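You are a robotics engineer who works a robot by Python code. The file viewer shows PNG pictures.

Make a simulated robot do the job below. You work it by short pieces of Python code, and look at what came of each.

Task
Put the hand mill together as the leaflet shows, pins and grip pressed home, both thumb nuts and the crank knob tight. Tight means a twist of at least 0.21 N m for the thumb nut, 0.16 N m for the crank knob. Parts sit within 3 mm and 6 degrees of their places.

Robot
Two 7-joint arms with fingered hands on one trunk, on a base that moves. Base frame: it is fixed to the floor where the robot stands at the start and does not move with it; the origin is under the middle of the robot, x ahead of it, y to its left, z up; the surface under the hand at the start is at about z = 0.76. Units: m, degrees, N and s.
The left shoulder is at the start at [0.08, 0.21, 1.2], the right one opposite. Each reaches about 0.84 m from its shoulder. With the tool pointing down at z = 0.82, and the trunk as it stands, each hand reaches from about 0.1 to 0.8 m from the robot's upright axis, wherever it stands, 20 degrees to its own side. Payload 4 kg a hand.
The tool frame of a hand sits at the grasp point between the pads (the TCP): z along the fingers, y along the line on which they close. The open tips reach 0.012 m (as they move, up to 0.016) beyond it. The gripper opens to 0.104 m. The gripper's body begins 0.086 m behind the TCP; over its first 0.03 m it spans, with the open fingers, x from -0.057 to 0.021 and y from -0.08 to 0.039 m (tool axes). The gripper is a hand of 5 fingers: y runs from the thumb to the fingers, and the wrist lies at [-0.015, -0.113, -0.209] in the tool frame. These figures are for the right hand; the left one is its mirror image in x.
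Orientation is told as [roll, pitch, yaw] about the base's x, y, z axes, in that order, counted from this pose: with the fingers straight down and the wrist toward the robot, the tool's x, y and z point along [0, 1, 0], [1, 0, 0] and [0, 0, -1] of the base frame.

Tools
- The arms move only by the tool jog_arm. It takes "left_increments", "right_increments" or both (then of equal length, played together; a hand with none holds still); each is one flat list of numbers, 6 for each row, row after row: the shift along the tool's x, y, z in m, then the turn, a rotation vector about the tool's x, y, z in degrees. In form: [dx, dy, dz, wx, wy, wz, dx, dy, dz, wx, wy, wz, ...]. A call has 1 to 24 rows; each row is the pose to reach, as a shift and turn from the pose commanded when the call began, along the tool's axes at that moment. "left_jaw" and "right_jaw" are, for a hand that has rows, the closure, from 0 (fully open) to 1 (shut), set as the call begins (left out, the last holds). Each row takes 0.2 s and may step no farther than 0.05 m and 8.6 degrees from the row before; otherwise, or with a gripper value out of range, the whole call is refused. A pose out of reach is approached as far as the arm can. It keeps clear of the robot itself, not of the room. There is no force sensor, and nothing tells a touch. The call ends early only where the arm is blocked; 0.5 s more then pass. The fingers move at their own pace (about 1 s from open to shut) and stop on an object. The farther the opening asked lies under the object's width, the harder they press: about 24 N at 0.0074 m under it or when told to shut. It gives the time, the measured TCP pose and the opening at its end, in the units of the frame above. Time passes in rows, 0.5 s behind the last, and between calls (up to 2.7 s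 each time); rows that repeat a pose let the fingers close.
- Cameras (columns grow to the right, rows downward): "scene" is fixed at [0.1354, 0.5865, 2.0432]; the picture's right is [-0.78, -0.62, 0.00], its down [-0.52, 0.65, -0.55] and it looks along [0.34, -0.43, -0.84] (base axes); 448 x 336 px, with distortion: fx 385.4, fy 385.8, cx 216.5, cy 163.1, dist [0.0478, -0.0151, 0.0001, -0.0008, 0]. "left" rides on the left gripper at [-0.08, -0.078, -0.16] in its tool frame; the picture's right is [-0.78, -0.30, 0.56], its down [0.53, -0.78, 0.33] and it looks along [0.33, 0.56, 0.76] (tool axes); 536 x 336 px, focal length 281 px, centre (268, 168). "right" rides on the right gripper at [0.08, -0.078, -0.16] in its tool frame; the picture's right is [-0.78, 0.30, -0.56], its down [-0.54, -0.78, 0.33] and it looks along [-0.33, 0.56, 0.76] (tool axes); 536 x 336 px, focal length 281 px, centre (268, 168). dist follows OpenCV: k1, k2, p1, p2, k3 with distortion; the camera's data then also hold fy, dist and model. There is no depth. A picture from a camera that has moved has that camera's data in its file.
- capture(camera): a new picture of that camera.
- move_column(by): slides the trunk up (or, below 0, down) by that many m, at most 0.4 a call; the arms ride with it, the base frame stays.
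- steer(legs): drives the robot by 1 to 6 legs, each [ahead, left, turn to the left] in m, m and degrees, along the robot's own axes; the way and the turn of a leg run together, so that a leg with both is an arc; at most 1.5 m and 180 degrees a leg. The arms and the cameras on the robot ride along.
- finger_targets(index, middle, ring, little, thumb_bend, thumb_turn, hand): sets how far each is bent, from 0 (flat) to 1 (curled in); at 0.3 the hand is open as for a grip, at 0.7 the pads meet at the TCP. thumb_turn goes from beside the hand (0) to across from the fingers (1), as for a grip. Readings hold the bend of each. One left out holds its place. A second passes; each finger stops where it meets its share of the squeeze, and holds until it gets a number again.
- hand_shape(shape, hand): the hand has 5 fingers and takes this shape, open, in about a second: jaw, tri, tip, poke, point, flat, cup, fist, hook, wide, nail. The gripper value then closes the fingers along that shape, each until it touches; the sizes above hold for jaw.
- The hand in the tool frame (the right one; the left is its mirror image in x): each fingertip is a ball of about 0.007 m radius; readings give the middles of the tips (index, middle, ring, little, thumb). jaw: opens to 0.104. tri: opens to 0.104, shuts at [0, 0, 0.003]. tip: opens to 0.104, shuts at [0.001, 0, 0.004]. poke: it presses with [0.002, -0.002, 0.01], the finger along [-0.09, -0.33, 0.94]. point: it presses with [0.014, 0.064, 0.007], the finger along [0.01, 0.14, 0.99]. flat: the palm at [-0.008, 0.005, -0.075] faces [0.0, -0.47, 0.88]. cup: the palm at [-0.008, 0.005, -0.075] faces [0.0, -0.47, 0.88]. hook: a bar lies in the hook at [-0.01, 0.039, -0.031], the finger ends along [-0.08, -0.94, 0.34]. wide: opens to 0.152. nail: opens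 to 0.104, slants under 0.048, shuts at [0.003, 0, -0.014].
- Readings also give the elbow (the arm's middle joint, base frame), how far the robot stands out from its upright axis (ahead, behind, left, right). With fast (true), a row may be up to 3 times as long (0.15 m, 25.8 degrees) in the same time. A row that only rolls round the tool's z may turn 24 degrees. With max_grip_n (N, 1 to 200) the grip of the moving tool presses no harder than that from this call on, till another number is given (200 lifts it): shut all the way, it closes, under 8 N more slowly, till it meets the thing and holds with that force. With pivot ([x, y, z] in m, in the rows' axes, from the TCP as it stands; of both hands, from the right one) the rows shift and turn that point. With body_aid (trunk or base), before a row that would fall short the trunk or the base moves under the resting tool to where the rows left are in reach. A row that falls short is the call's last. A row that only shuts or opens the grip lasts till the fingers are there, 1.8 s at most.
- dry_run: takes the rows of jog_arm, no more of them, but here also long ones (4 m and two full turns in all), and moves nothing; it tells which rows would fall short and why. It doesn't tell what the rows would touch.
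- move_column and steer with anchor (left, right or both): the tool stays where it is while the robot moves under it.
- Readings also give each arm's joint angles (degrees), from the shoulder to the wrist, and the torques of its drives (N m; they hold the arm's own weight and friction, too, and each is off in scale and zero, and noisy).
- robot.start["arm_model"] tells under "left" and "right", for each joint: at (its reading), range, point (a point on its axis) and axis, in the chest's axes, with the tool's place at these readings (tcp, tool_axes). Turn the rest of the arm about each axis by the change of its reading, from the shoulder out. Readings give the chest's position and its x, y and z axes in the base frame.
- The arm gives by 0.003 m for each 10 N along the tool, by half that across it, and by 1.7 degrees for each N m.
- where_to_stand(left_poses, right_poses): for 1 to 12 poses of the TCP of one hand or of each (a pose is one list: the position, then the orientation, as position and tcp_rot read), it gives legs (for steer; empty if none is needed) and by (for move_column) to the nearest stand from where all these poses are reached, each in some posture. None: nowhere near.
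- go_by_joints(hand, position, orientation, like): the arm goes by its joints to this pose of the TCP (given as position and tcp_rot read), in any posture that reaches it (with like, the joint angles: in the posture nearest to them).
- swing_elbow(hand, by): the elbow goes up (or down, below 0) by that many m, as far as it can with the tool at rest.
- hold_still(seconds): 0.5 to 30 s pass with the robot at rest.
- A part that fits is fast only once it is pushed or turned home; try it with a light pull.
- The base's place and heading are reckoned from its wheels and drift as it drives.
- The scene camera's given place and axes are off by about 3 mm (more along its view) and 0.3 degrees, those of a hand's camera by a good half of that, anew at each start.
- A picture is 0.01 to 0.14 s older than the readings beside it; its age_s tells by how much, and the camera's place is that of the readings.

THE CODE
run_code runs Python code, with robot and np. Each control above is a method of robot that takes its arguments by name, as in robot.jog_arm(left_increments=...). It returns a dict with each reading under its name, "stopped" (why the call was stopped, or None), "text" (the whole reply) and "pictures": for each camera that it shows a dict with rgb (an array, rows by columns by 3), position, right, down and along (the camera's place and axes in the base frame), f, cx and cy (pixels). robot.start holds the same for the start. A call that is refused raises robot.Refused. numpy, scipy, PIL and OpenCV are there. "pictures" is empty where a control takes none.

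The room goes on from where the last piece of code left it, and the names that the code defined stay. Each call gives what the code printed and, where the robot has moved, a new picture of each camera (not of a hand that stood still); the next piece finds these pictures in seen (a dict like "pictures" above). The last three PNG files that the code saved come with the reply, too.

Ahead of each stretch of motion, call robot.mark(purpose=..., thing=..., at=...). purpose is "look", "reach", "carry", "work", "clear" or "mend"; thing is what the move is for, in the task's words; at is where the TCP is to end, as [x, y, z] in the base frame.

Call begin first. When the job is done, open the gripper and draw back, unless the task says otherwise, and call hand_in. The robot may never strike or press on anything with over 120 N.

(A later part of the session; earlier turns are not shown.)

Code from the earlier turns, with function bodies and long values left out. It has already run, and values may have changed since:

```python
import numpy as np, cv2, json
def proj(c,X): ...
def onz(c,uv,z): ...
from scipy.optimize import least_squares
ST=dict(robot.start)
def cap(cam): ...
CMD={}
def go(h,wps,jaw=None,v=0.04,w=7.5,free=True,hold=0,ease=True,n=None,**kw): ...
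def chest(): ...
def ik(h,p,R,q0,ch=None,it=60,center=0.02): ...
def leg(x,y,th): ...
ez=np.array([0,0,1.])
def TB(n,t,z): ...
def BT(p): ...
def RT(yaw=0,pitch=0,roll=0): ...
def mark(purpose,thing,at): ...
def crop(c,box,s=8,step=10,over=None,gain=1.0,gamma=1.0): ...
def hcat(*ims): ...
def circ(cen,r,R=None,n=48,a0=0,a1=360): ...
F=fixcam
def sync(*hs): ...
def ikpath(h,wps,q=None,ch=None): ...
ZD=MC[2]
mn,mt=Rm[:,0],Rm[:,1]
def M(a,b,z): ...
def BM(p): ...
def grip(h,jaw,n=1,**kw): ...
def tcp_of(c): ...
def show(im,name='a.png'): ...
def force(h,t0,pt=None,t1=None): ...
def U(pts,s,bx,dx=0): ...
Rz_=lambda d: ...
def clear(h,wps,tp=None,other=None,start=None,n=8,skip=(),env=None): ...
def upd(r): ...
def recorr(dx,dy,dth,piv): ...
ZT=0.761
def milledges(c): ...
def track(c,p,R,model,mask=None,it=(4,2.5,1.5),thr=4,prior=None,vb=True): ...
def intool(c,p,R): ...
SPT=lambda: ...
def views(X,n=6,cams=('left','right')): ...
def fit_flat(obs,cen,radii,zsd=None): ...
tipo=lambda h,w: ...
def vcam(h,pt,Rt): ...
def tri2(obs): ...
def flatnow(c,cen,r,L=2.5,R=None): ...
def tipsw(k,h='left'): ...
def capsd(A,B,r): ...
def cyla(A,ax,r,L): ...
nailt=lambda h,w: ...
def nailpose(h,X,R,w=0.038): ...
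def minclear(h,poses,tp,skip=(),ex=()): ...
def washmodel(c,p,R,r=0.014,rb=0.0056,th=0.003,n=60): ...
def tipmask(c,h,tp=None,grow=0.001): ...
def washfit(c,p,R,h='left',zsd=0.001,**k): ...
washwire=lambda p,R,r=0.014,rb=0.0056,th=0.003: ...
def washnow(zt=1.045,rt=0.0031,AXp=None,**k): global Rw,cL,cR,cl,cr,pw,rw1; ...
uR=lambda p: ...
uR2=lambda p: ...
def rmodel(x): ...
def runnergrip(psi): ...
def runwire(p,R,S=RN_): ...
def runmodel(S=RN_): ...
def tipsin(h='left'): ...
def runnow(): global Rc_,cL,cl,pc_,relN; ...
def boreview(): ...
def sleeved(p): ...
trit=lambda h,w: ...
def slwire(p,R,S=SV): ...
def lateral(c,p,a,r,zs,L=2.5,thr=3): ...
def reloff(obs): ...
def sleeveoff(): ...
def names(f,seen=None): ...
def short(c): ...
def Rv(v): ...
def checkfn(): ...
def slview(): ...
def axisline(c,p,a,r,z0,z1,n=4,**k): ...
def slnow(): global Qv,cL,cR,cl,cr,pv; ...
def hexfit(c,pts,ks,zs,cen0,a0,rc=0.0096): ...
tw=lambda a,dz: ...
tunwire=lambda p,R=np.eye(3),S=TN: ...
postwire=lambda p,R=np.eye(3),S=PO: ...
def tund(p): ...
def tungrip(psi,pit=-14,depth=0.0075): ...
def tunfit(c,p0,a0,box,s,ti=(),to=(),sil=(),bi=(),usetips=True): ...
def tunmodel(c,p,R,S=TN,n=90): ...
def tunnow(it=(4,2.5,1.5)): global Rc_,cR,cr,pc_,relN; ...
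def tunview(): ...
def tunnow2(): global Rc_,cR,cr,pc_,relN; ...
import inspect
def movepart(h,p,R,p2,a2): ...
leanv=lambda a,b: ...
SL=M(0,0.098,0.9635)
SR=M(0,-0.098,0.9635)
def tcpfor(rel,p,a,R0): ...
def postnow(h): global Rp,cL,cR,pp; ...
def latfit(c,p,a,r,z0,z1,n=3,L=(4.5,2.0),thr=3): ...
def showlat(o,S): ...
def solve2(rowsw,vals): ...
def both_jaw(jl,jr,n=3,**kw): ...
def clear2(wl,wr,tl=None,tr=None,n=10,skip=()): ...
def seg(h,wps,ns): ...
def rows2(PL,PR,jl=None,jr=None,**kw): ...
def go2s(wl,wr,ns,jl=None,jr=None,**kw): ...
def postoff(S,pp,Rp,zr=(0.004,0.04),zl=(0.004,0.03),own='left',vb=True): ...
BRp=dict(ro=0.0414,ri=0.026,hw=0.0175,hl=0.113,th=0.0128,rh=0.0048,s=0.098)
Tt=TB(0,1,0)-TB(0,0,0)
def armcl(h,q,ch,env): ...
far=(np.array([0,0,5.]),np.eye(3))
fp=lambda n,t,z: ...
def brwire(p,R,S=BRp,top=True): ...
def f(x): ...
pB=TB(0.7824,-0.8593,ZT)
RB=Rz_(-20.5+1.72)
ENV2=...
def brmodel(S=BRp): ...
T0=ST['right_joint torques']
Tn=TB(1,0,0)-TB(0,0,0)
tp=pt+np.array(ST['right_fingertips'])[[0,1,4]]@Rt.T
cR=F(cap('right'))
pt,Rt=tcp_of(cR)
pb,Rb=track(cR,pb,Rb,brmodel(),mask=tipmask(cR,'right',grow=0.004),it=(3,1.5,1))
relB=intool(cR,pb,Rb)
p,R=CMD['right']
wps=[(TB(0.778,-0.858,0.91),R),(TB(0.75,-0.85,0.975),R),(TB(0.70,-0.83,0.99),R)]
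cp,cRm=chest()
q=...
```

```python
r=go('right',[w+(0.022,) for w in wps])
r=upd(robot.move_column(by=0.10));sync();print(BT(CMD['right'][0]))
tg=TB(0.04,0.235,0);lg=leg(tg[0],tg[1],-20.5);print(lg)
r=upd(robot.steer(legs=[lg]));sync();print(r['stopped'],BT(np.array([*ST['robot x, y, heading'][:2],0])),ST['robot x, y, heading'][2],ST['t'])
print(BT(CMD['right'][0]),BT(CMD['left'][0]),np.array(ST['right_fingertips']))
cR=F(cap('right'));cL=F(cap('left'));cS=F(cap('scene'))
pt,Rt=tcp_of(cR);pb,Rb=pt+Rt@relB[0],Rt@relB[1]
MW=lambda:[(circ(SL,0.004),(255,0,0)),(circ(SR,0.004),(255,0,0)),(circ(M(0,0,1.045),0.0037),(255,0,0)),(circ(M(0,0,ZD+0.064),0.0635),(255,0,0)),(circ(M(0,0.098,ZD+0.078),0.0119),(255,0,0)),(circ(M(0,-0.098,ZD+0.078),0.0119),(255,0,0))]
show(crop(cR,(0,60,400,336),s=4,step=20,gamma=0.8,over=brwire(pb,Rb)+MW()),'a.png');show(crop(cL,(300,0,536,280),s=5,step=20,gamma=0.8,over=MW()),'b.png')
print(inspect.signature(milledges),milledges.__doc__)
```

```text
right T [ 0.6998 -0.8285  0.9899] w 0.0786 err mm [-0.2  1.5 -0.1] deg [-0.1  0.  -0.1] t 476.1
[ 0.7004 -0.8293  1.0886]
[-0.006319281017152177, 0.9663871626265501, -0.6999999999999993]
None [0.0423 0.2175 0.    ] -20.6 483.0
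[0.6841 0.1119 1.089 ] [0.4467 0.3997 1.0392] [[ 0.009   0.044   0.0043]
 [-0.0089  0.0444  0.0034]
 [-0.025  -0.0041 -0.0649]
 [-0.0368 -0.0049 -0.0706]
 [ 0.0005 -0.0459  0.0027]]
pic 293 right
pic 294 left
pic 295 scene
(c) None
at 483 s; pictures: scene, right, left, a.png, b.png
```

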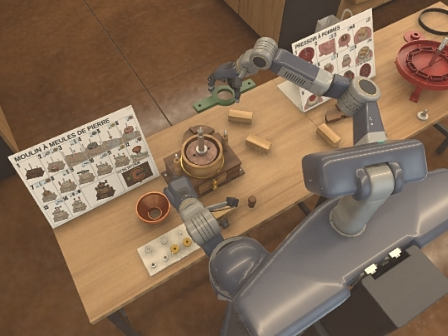

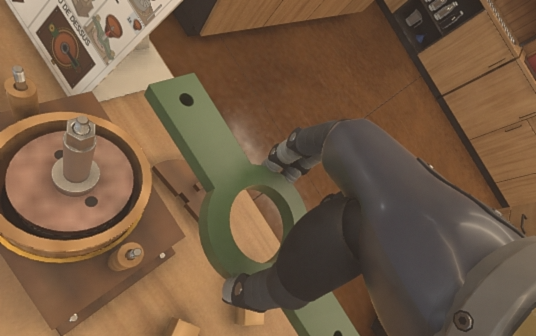

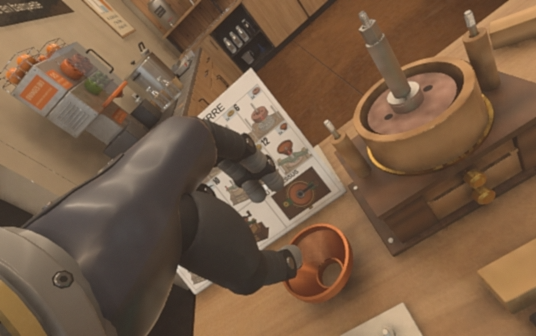

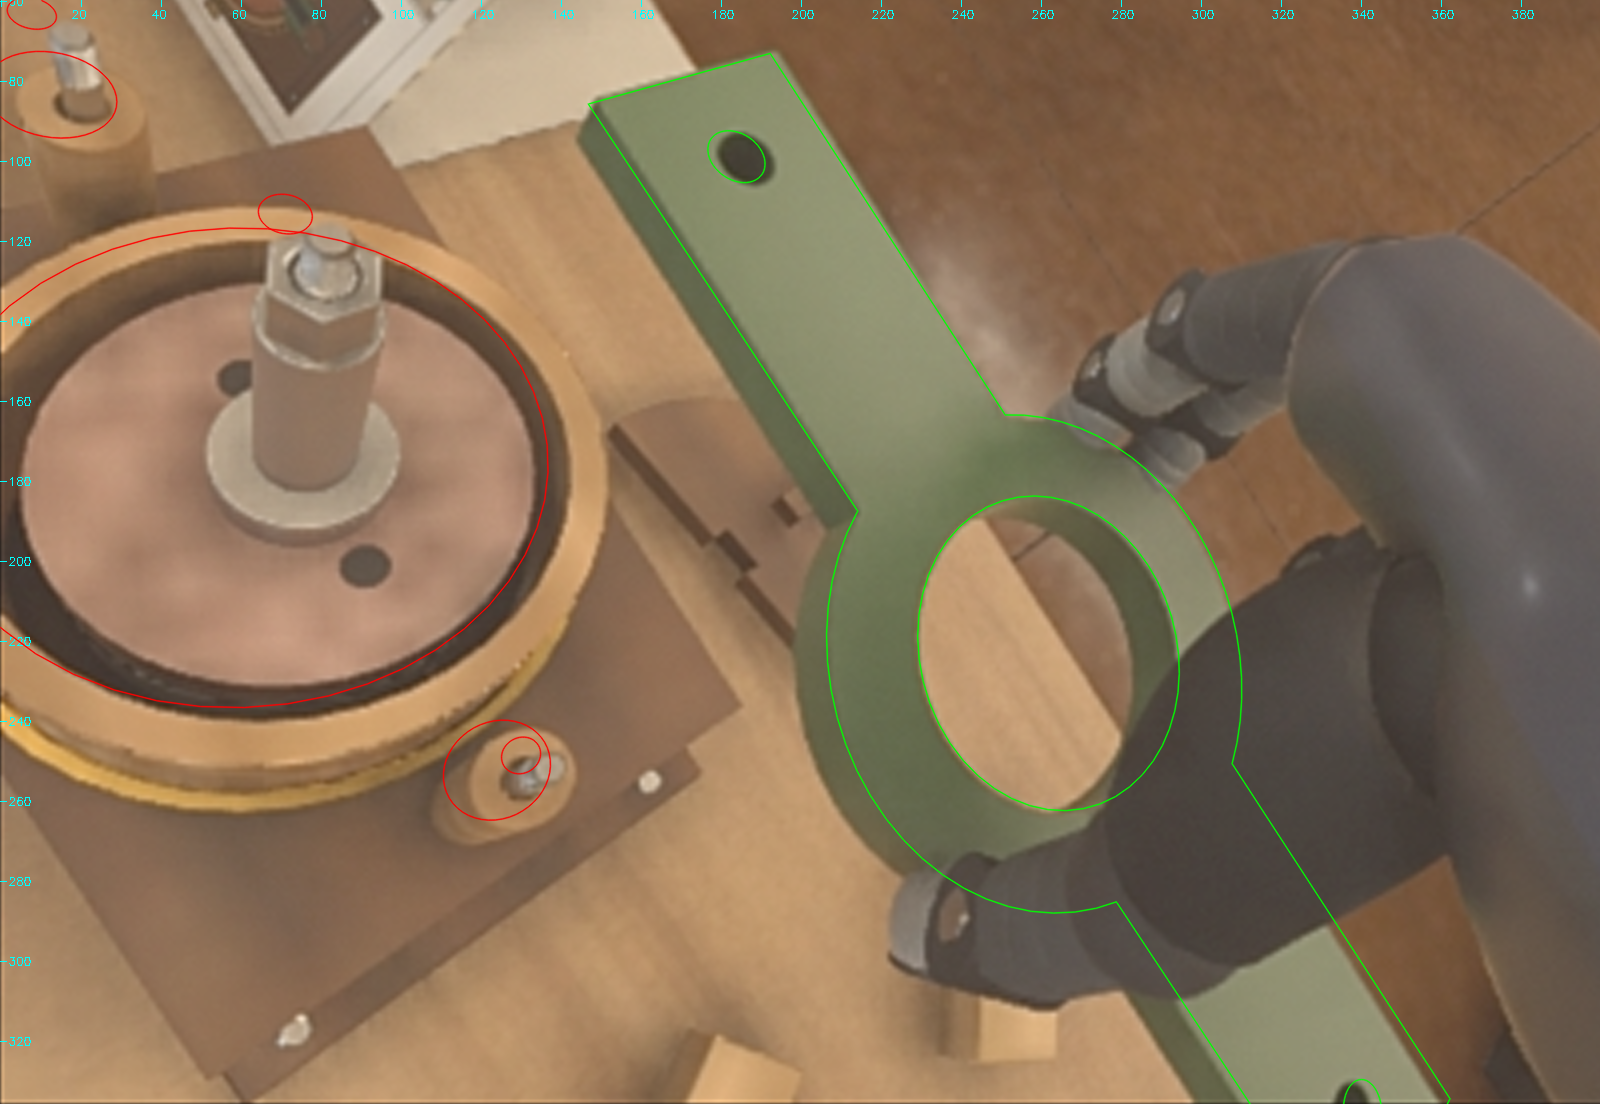

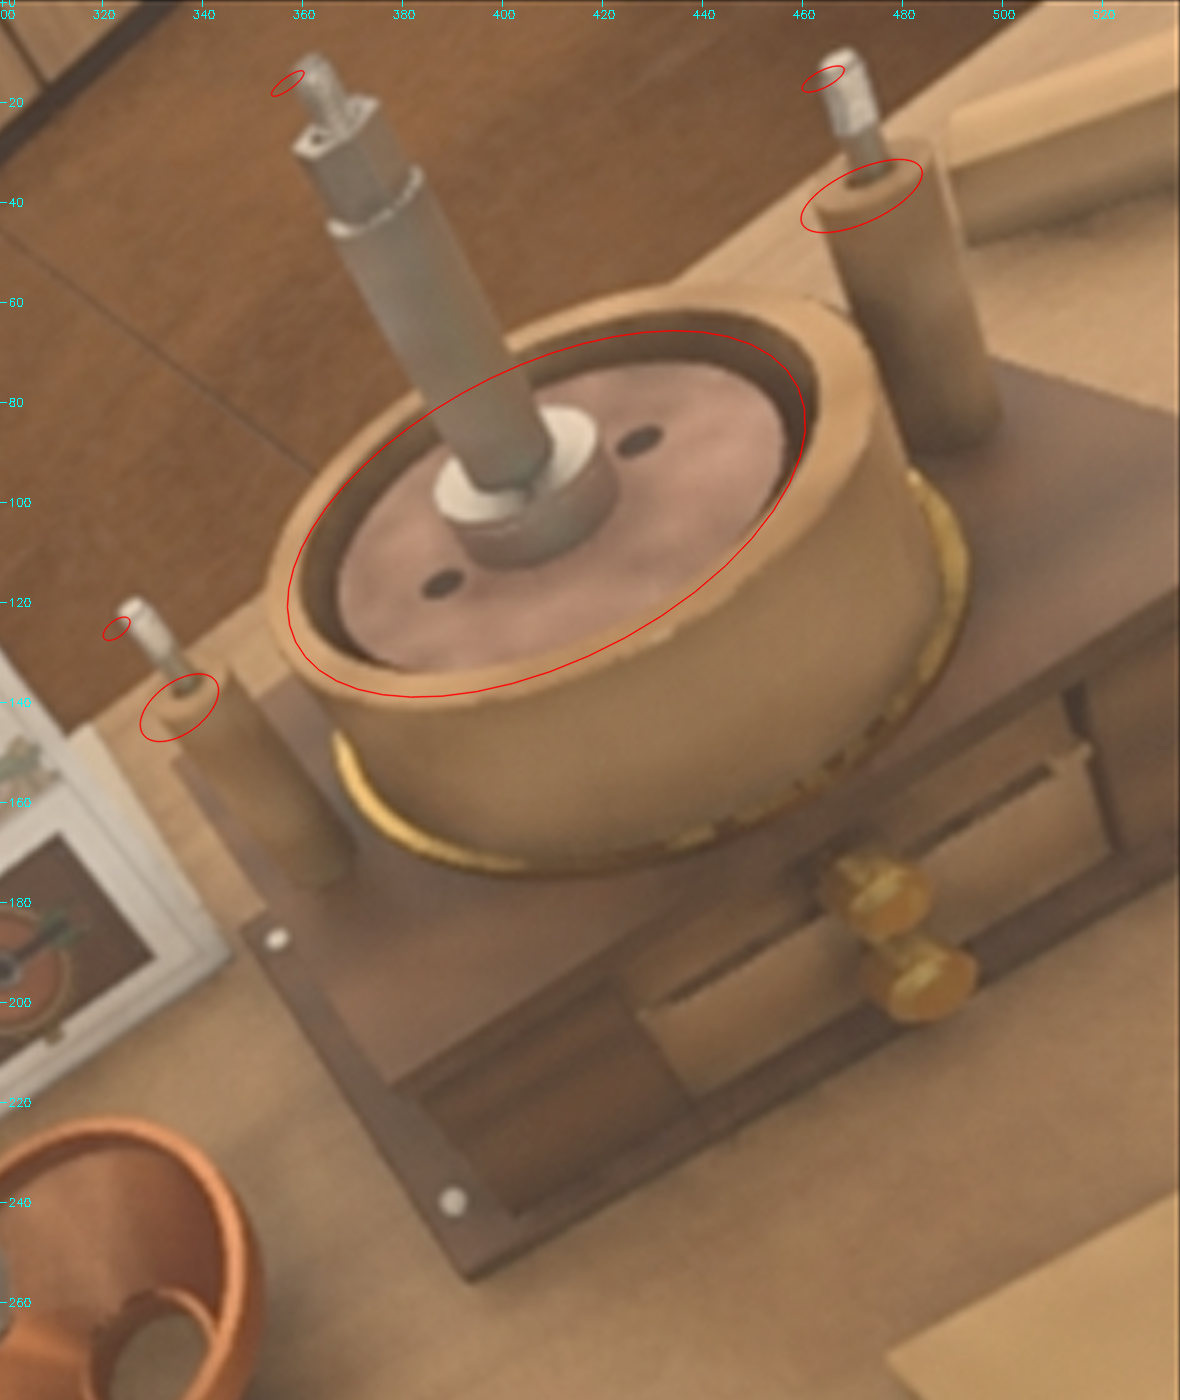

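```python
uR_=U([(70,40),(328,239),(548,767)],4,(0,60,400,336));uL_=U([(131,609),(308,66),(840,60)],5,(300,0,536,280));Xs=np.array([SL,M(0,0,1.045),SR])
for X,a,b in zip(Xs,uR_,uL_): print(BM(onz(cR,a,X[2])).round(4),BM(onz(cL,b,X[2])).round(4),BM(tri2([(cR,a),(cL,b)])[0]).round(4))
C0=M(0,0,0)
def f(x):
    Y=(Xs-C0)@Rz_(x[2]).T+C0+np.r_[x[:2],0];return np.r_[(proj(cR,Y)-uR_).ravel(),(proj(cL,Y)-uL_).ravel()*0.7]
s=least_squares(f,np.zeros(3));print(s.x,s.fun.round(2));xs=s.x
```

```text
[0.0034 0.0902 0.9635] [0.003  0.092  0.9635] [0.0039 0.0914 0.9623]
[ 0.0035 -0.0063  1.045 ] [-0.0005 -0.005   1.045 ] [ 0.0037 -0.006   1.0438]
[ 0.0032 -0.1037  0.9635] [ 0.0017 -0.1035  0.9635] [ 0.0032 -0.104   0.9628]
[ 0.0011 -0.0072 -0.1949] [-0.34 -1.43  0.06  0.11  0.32  0.75  0.06 -0.32 -0.32 -0.89 -0.13 -0.48]
at 483 s; pictures: none, as the robot has not moved
```

```python
pb,Rb=track(cR,pb,Rb,brmodel(),mask=tipmask(cR,'right',grow=0.004),it=(3,1.5,1));relB=intool(cR,pb,Rb);print(relB[0])
d=-(0.0034*mn-0.0063*mt);recorr(d[0],d[1],0.1,M(0.0034,-0.0063,0));print(BT(CMD['right'][0]),BT(CMD['left'][0]))
SL=M(0,0.0976,0.9635);SR=M(0,-0.0976,0.9635);BRp['s']=0.0974
def tcpB(p,R): Rt=R@relB[1].T;return p-Rt@relB[0],Rt
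RM0=np.c_[mn,mt,ez]
r1=tcpB(M(0.01,-0.03,1.076),RM0);r2=tcpB(M(0,0,1.062),RM0);r3=tcpB(M(0,0,0.985),RM0);r4=tcpB(M(0,0,0.9705),RM0)
obsL=(M(-0.10,0.17,0.965),RT(-12,-30))
for ob in [obsL,(M(-0.10,0.19,0.96),RT(-20,-35)),(M(-0.08,0.2,0.96),RT(-30,-38))]:
    c=vcam('left',*ob);print(BM(c['position']).round(3),proj(c,np.array([SL,M(0,0,0.98),SR])).round());ikpath('left',[ob])
    clear2([ob]*4,[r1,r2,r3,r4],trit('left',0.04),None)
ikpath('right',[r1,r2,r3,r4])
for z in (0.9635,0.958,0.955): w=tcpB(M(0,0,z),RM0);clear('right',[w],start=w,n=1,other=far)
```

```text
n 75 med 0.12 sd [0.23 0.08 0.32 0.15 0.26 0.12] | T [0.6831 0.1103 1.0772] lean [ 1.1 -1.9] heading 1.7
[-0.0001 -0.0012  0.0122]
[0.6809 0.1182 1.089 ] [0.443  0.4056 1.0392]
[-0.261  0.124  1.065] [[314. 118.]
 [388.  35.]
 [488. -26.]]
left [0.5268 0.4095 0.965 ] [-34.  -1.  43. 123.  23. -59. -21.] err 0.0 0.0 elbow [0.09 0.43 0.91]
hands 124 4.0
left {}
right {'sleeve': (5, np.float64(3.62), 32), 'spindle': (10, np.float64(4.0), 0)}
[-0.274  0.17   1.046] [[318. 117.]
 [382.  41.]
 [462.  -7.]]
left [0.5265 0.4295 0.96  ] [-28.  -1.  49. 118.  47. -60. -42.] err 0.0 0.0 elbow [0.09 0.43 0.91]
hands 150 4.0
left {}
right {'sleeve': (5, np.float64(3.62), 32), 'spindle': (10, np.float64(4.0), 0)}
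[-0.258  0.213  1.038] [[319. 126.]
 [374.  55.]
 [438.  16.]]
left [0.5464 0.4398 0.96  ] [-16.  11.  48. 107.  57. -75. -59.] err 0.0 0.0 elbow [0.15 0.4  0.91]
hands 164 4.0
left {}
right {'sleeve': (5, np.float64(3.62), 32), 'spindle': (10, np.float64(4.0), 0)}
right [0.6399 0.2119 1.0882] [ 17.  91. -73.  72.  68. -74.  26.] err 0.0 0.0 elbow [ 0.4  -0.09  1.21]
right [0.6296 0.2418 1.0742] [ 13.  89. -73.  73.  63. -75.  30.] err 0.0 0.0 elbow [ 0.4  -0.07  1.2 ]
right [0.6296 0.2418 0.9972] [ 14.  80. -77.  75.  56. -69.  32.] err 0.0 0.0 elbow [ 0.4  -0.08  1.15]
right [0.6296 0.2418 0.9827] [ 14.  77. -77.  74.  54. -68.  31.] err 0.0 0.0 elbow [ 0.39 -0.08  1.14]
right {'sleeve': (5, np.float64(1.0), 32), 'spindle': (5, np.float64(1.0), 1)}
right {'spindle': (0, np.float64(1.0), 1), 'sleeve': (5, np.float64(1.0), 32)}
right {'spindle': (-3, np.float64(1.0), 1), 'sleeve': (5, np.float64(1.0), 35)}
at 483 s; pictures: none, as the robot has not moved
```

```python
obsL=(M(-0.09,0.2,0.97),RT(-28,-36))
r2=tcpB(M(0,0,1.058),RM0)
mark('carry','bridge',r4[0])
r=go2s([(TB(0.50,0.425,1.0),RT(-18,-30)),obsL,obsL],[r1,r2,r2],[5,3,1])
def brnow(it=(3,1.5,1),draw=True):
    global cR,cL,pb,Rb,relB
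    cR=F(cap('right'));cL=F(cap('left'));pt,Rt=tcp_of(cR);pb,Rb=pt+Rt@relB[0],Rt@relB[1]
    pb,Rb=track(cR,pb,Rb,brmodel(),mask=tipmask(cR,'right',grow=0.004),it=it);relB=intool(cR,pb,Rb)
    print('M',BM(pb).round(4),'lean',np.degrees([Rb[:,2]@mn,Rb[:,2]@mt]).round(2),'yaw',np.degrees(Rb[:,0]@mt).round(2),'in hand',relB[0])
    if draw: show(crop(cR,(100,50,400,336),s=4.5,step=20,gamma=0.8,over=brwire(pb,Rb)+MW()),'a.png');show(crop(cL,(270,0,500,180),s=7,step=20,gamma=0.8,over=brwire(pb,Rb)+MW()),'b.png')
brnow()
```

```text
left T [0.538  0.4412 0.9706] w 0.0387 err [1.6 1.6 0.6] deg 0.3 stopped None t 486.0
right T [0.6289 0.2416 1.0686] w 0.0771 err [-0.6 -0.1 -1.6] deg 0.2 stopped None t 486.0
pic 296 right
pic 297 left
n 69 med 0.12 sd [0.26 0.11 0.36 0.15 0.27 0.14] | T [0.6286 0.2402 1.0569] lean [-0.1  0.2] heading 1.3
M [-0.0001 -0.0005  1.0569] lean [-0.14  0.21] yaw 0.61 in hand [-0.0006 -0.001   0.0124]
at 486 s; pictures: scene, right, left, a.png, b.png
```

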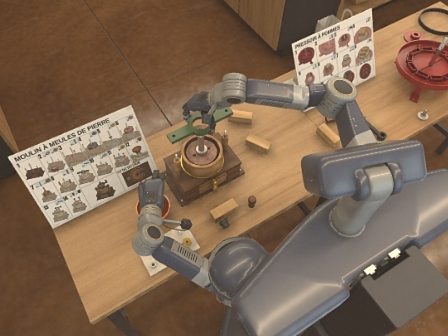

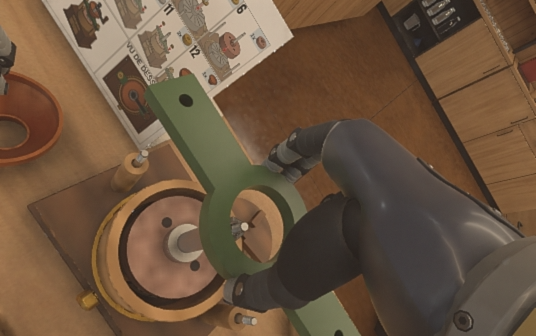

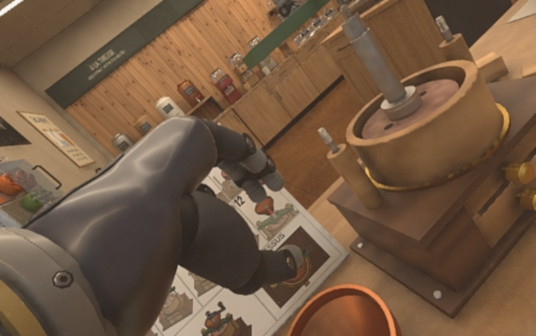

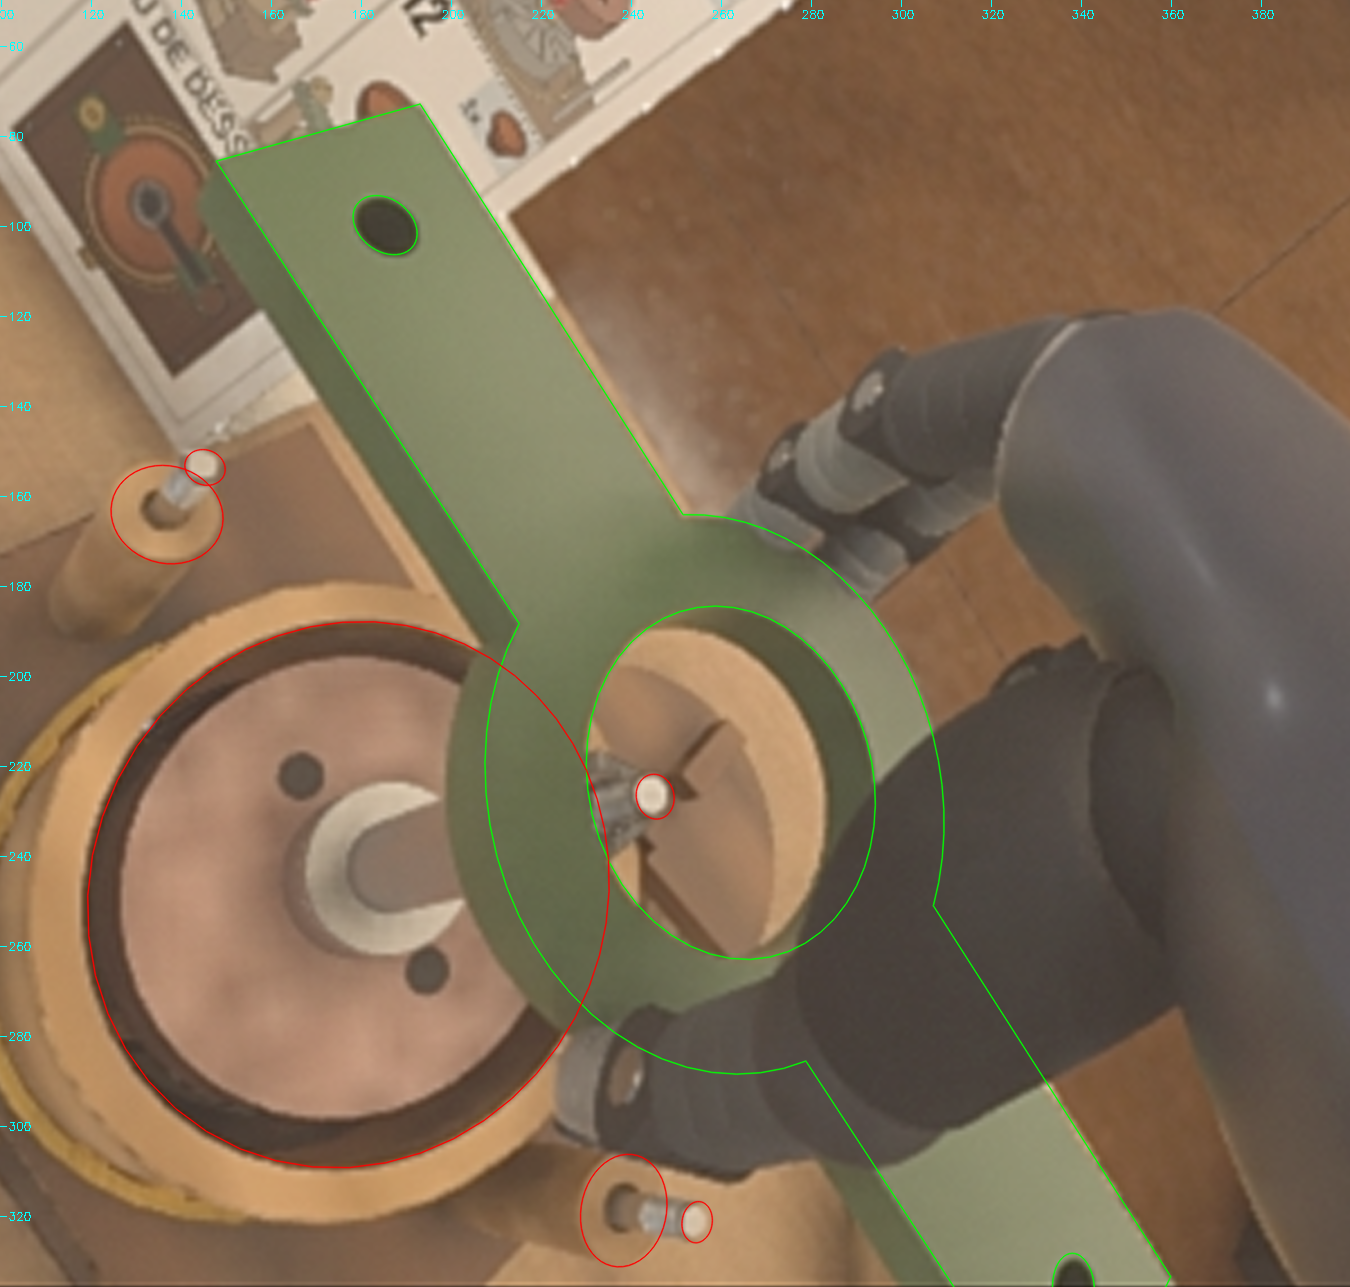

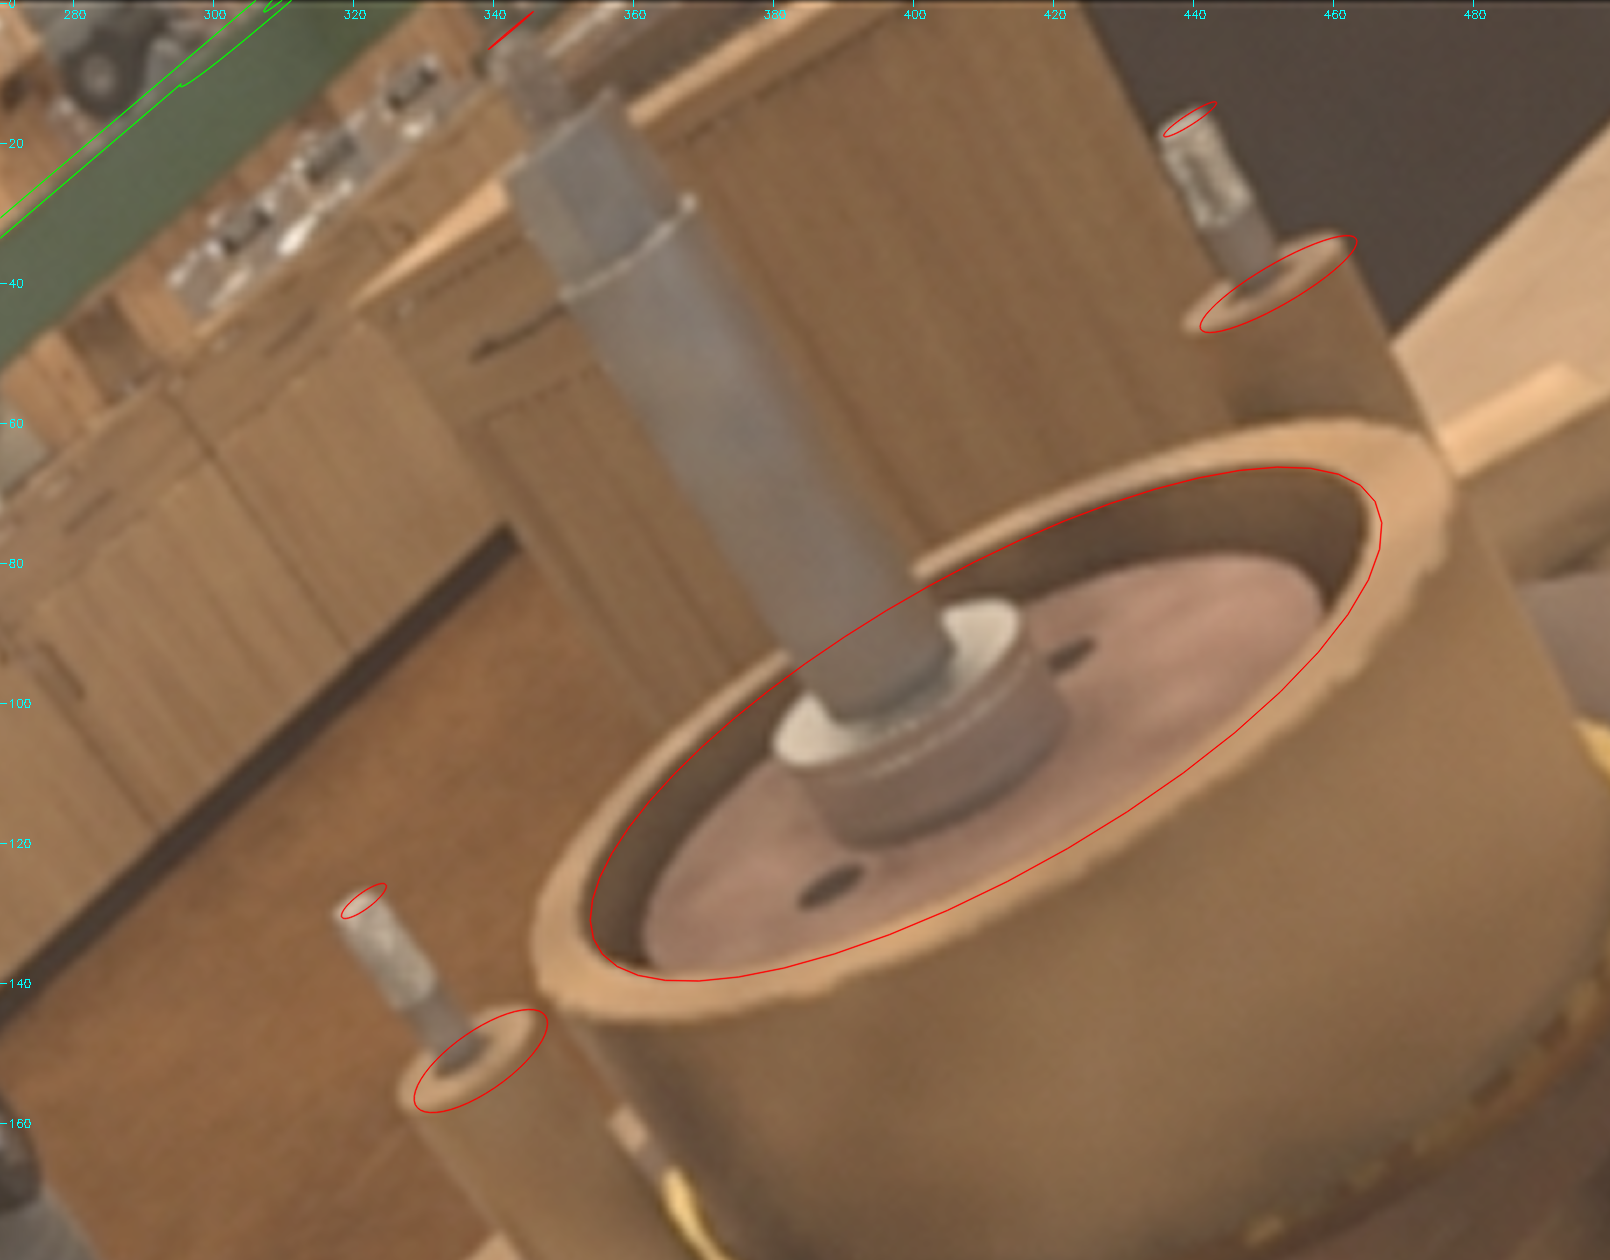

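```python
def moveB(p2,R2):
    Q=R2@Rb.T;pc,Rc=CMD['right'];return p2+Q@(pc-pb),Q@Rc
w=moveB(M(0,0,0.9715),RM0)
r=go('right',[(w[0]+0.012*ez,w[1],0.02),w+(0.005,)],hold=1)
T0=ST['right_joint torques'];brnow()
```

```text
right T [0.6284 0.2416 0.9837] w 0.0773 err mm [-1.2 -0.6 -1.1] deg [-0.3 -0.1  0.3] t 487.9
pic 298 right
pic 299 left
n 67 med 0.11 sd [0.26 0.09 0.37 0.16 0.27 0.14] | T [0.6268 0.2407 0.972 ] lean [ 0.3 -0.3] heading 0.4
M [-0.0019 -0.      0.972 ] lean [ 0.33 -0.35] yaw -0.23 in hand [-0.0002 -0.0013  0.0125]
at 488 s; pictures: scene, right, a.png, b.png
```

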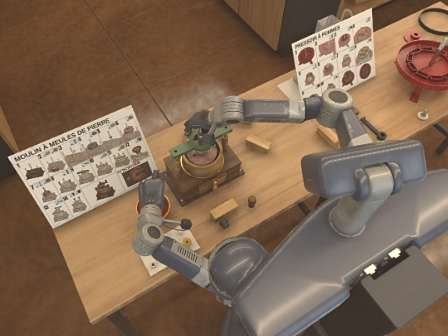

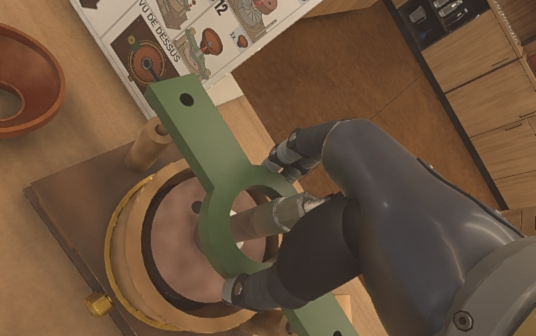

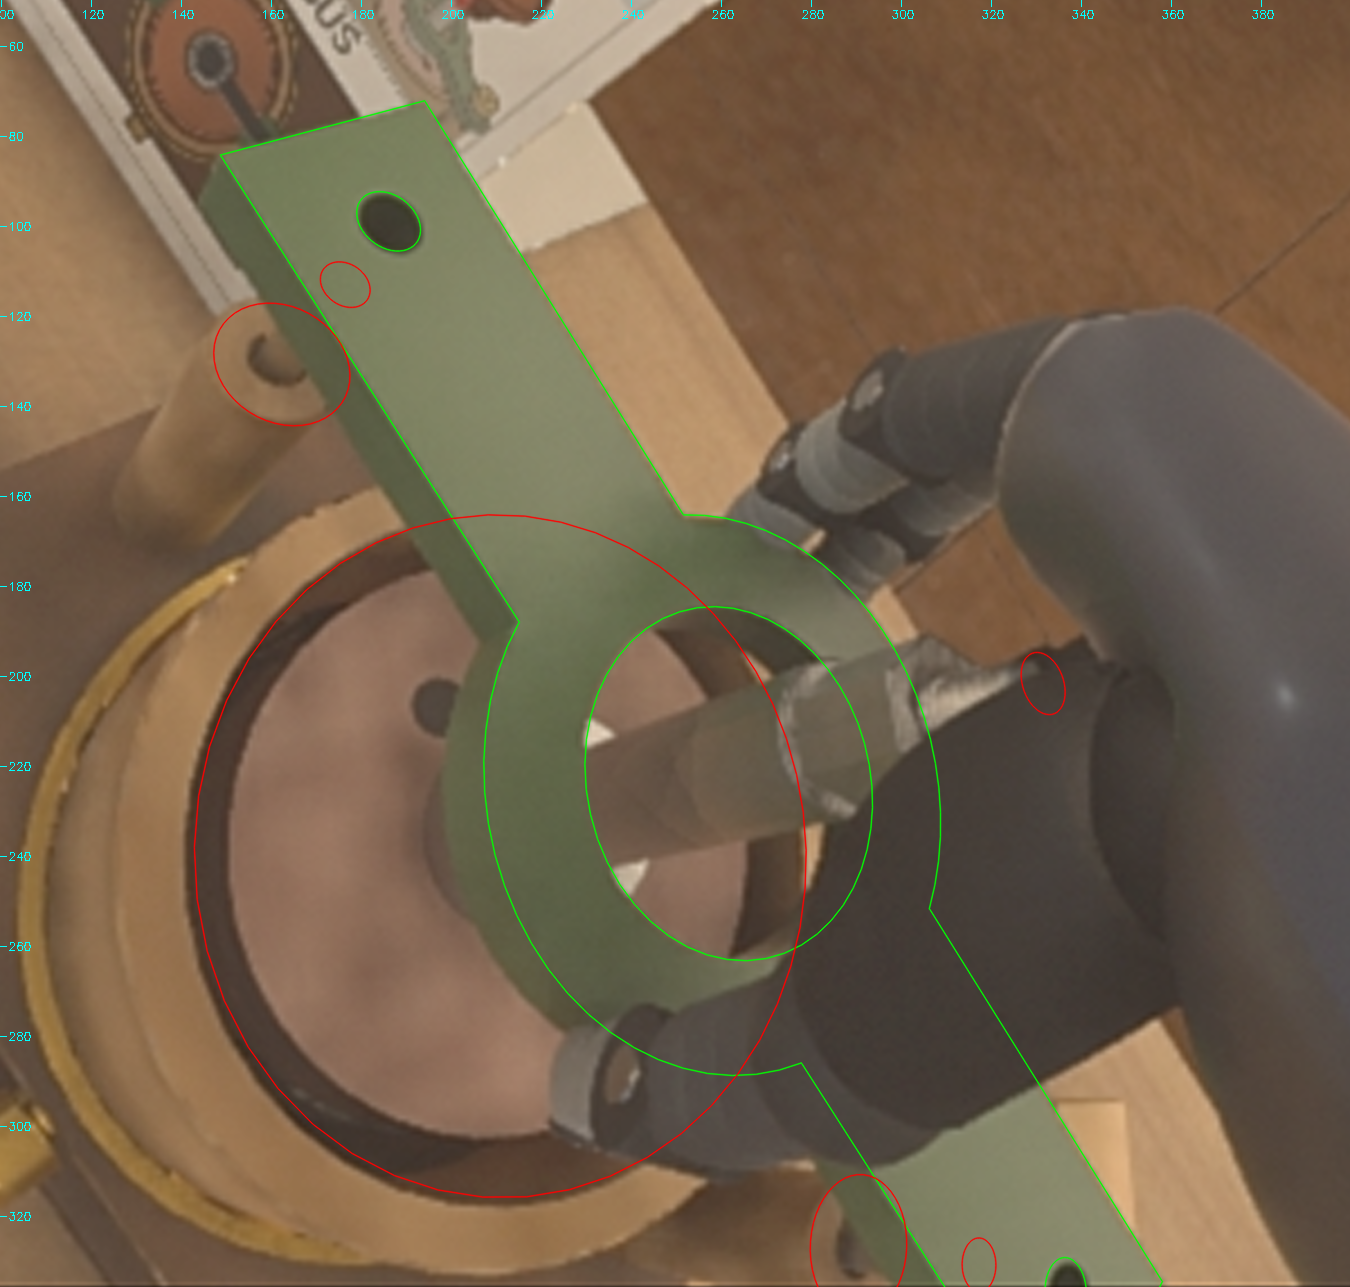

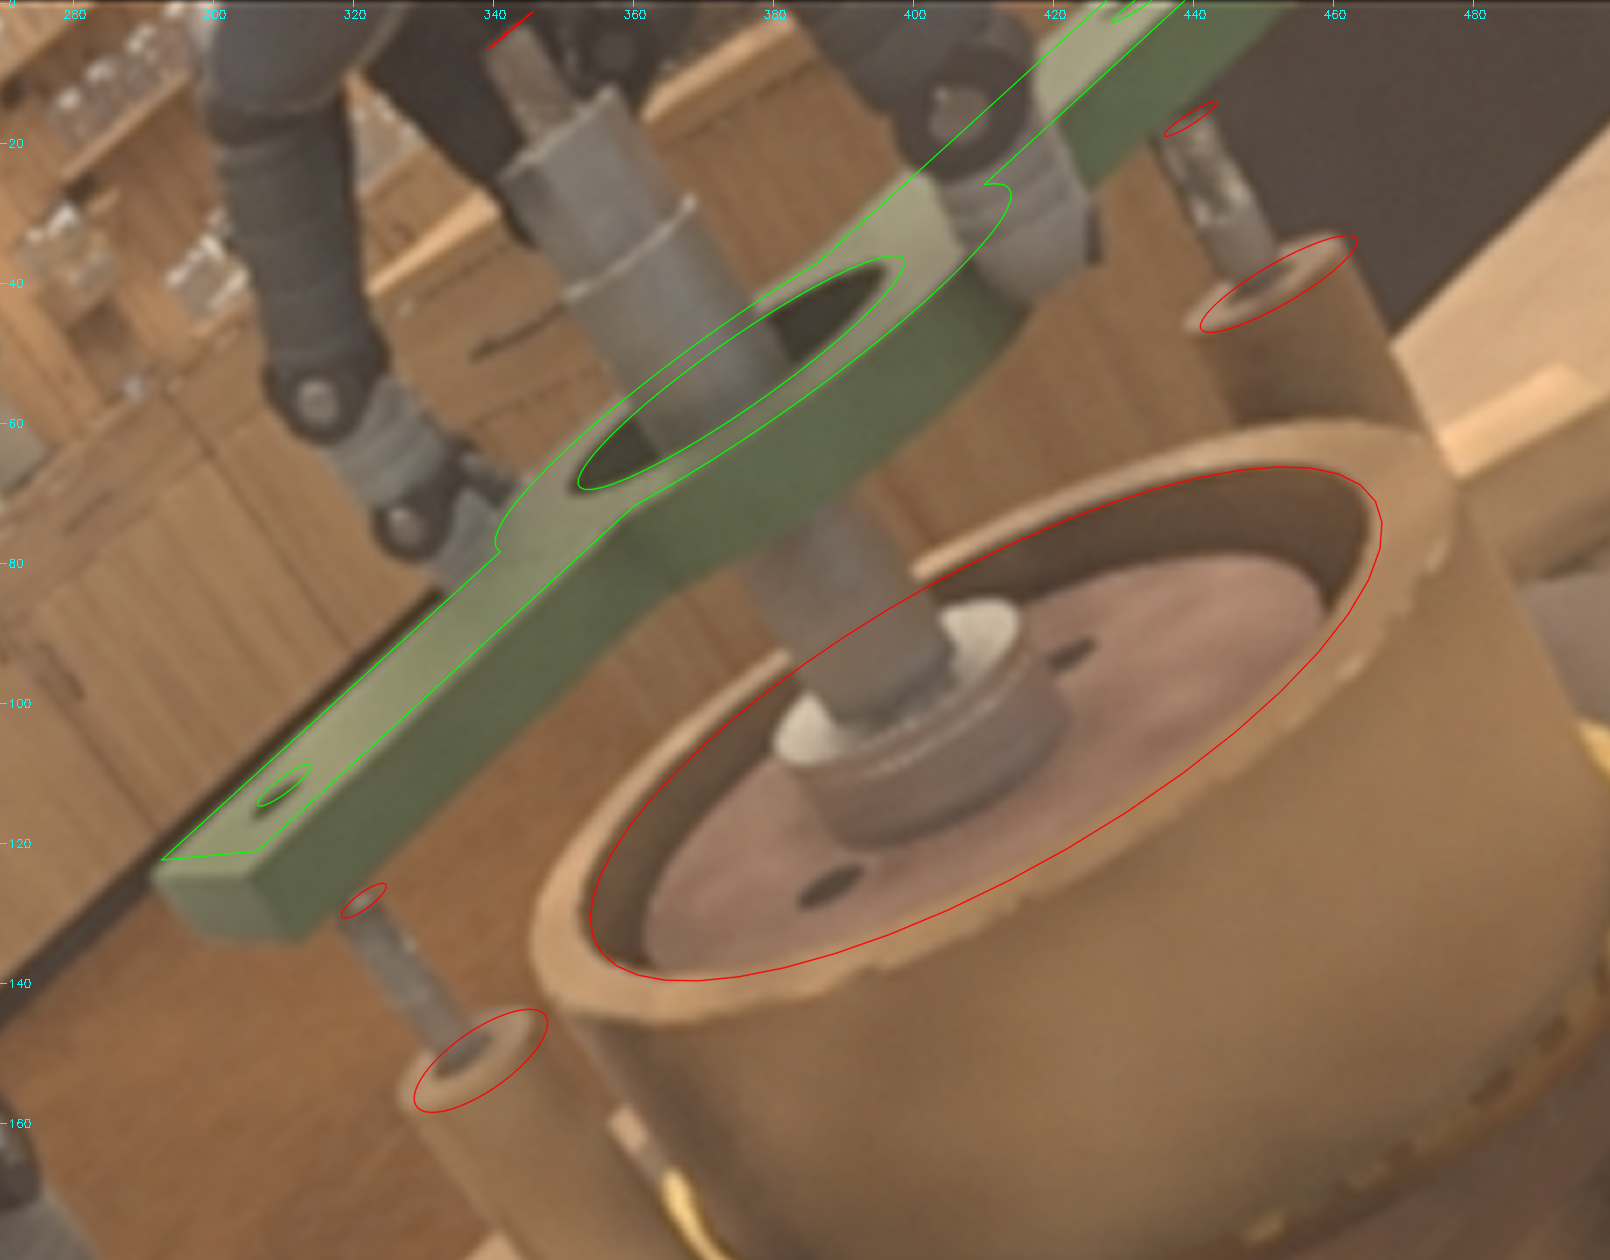

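```python
show(hcat(crop(cR,(140,80,210,150),s=13,gamma=0.7),crop(cR,(275,296,350,336),s=13,gamma=0.7)),'a.png')
show(hcat(crop(cL,(285,100,355,170),s=13,gamma=0.7),crop(cL,(405,0,475,60),s=13,gamma=0.7)),'b.png')
show(crop(cL,(335,15,420,115),s=11,gamma=0.7),'c.png')
for nm,c,S,r_,z0,z1 in [('L stud/left cam',cL,SL,0.004,-0.026,-0.004),('R stud/left cam',cL,SR,0.004,-0.026,-0.004),('sleeve/left',cL,M(0,0,0),0.011,0.93,1.008),('sleeve/right',cR,M(0,0,0),0.011,0.965,1.0)]:
    print(nm);showlat(latfit(c,S,ez,r_,z0,z1,n=3,L=(2,1.5),thr=2),S)
```

```text
L stud/left cam
  z 0.9412 off 1.87  dr -0.07 sd 0.06  w [ 0.37  0.93 -0.  ]
  z 0.9485 off 1.82  dr -0.06 sd 0.25  w [ 0.37  0.93 -0.  ]
  z 0.9558 off 1.91  dr -0.48 sd 0.23  w [ 0.37  0.93 -0.  ]
R stud/left cam
  z 0.9412 off 1.73  dr 0.33 sd 0.06  w [ 0.75  0.66 -0.  ]
  z 0.9485 off 1.31  dr -0.14 sd 0.30  w [ 0.75  0.66 -0.  ]
  z 0.9558 off 2.17  dr 0.36 sd 0.38  w [ 0.75  0.66 -0.  ]
sleeve/left
  z nan off nan  dr nan sd nan  w [nan nan nan]
  z 0.9690 off 0.06  dr -0.06 sd 0.41  w [ 0.61  0.79 -0.  ]
  z 0.9950 off 0.62  dr 0.82 sd 0.49  w [ 0.61  0.79 -0.  ]
sleeve/right
  z 0.9708 off 0.68  dr 0.02 sd 0.05  w [ 0.36  0.93 -0.  ]
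  z 0.9825 off 0.59  dr 0.13 sd 0.13  w [ 0.36  0.93 -0.  ]
  z 0.9942 off 0.56  dr 0.04 sd 0.19  w [ 0.36  0.93 -0.  ]
at 488 s; pictures: a.png, b.png, c.png
```

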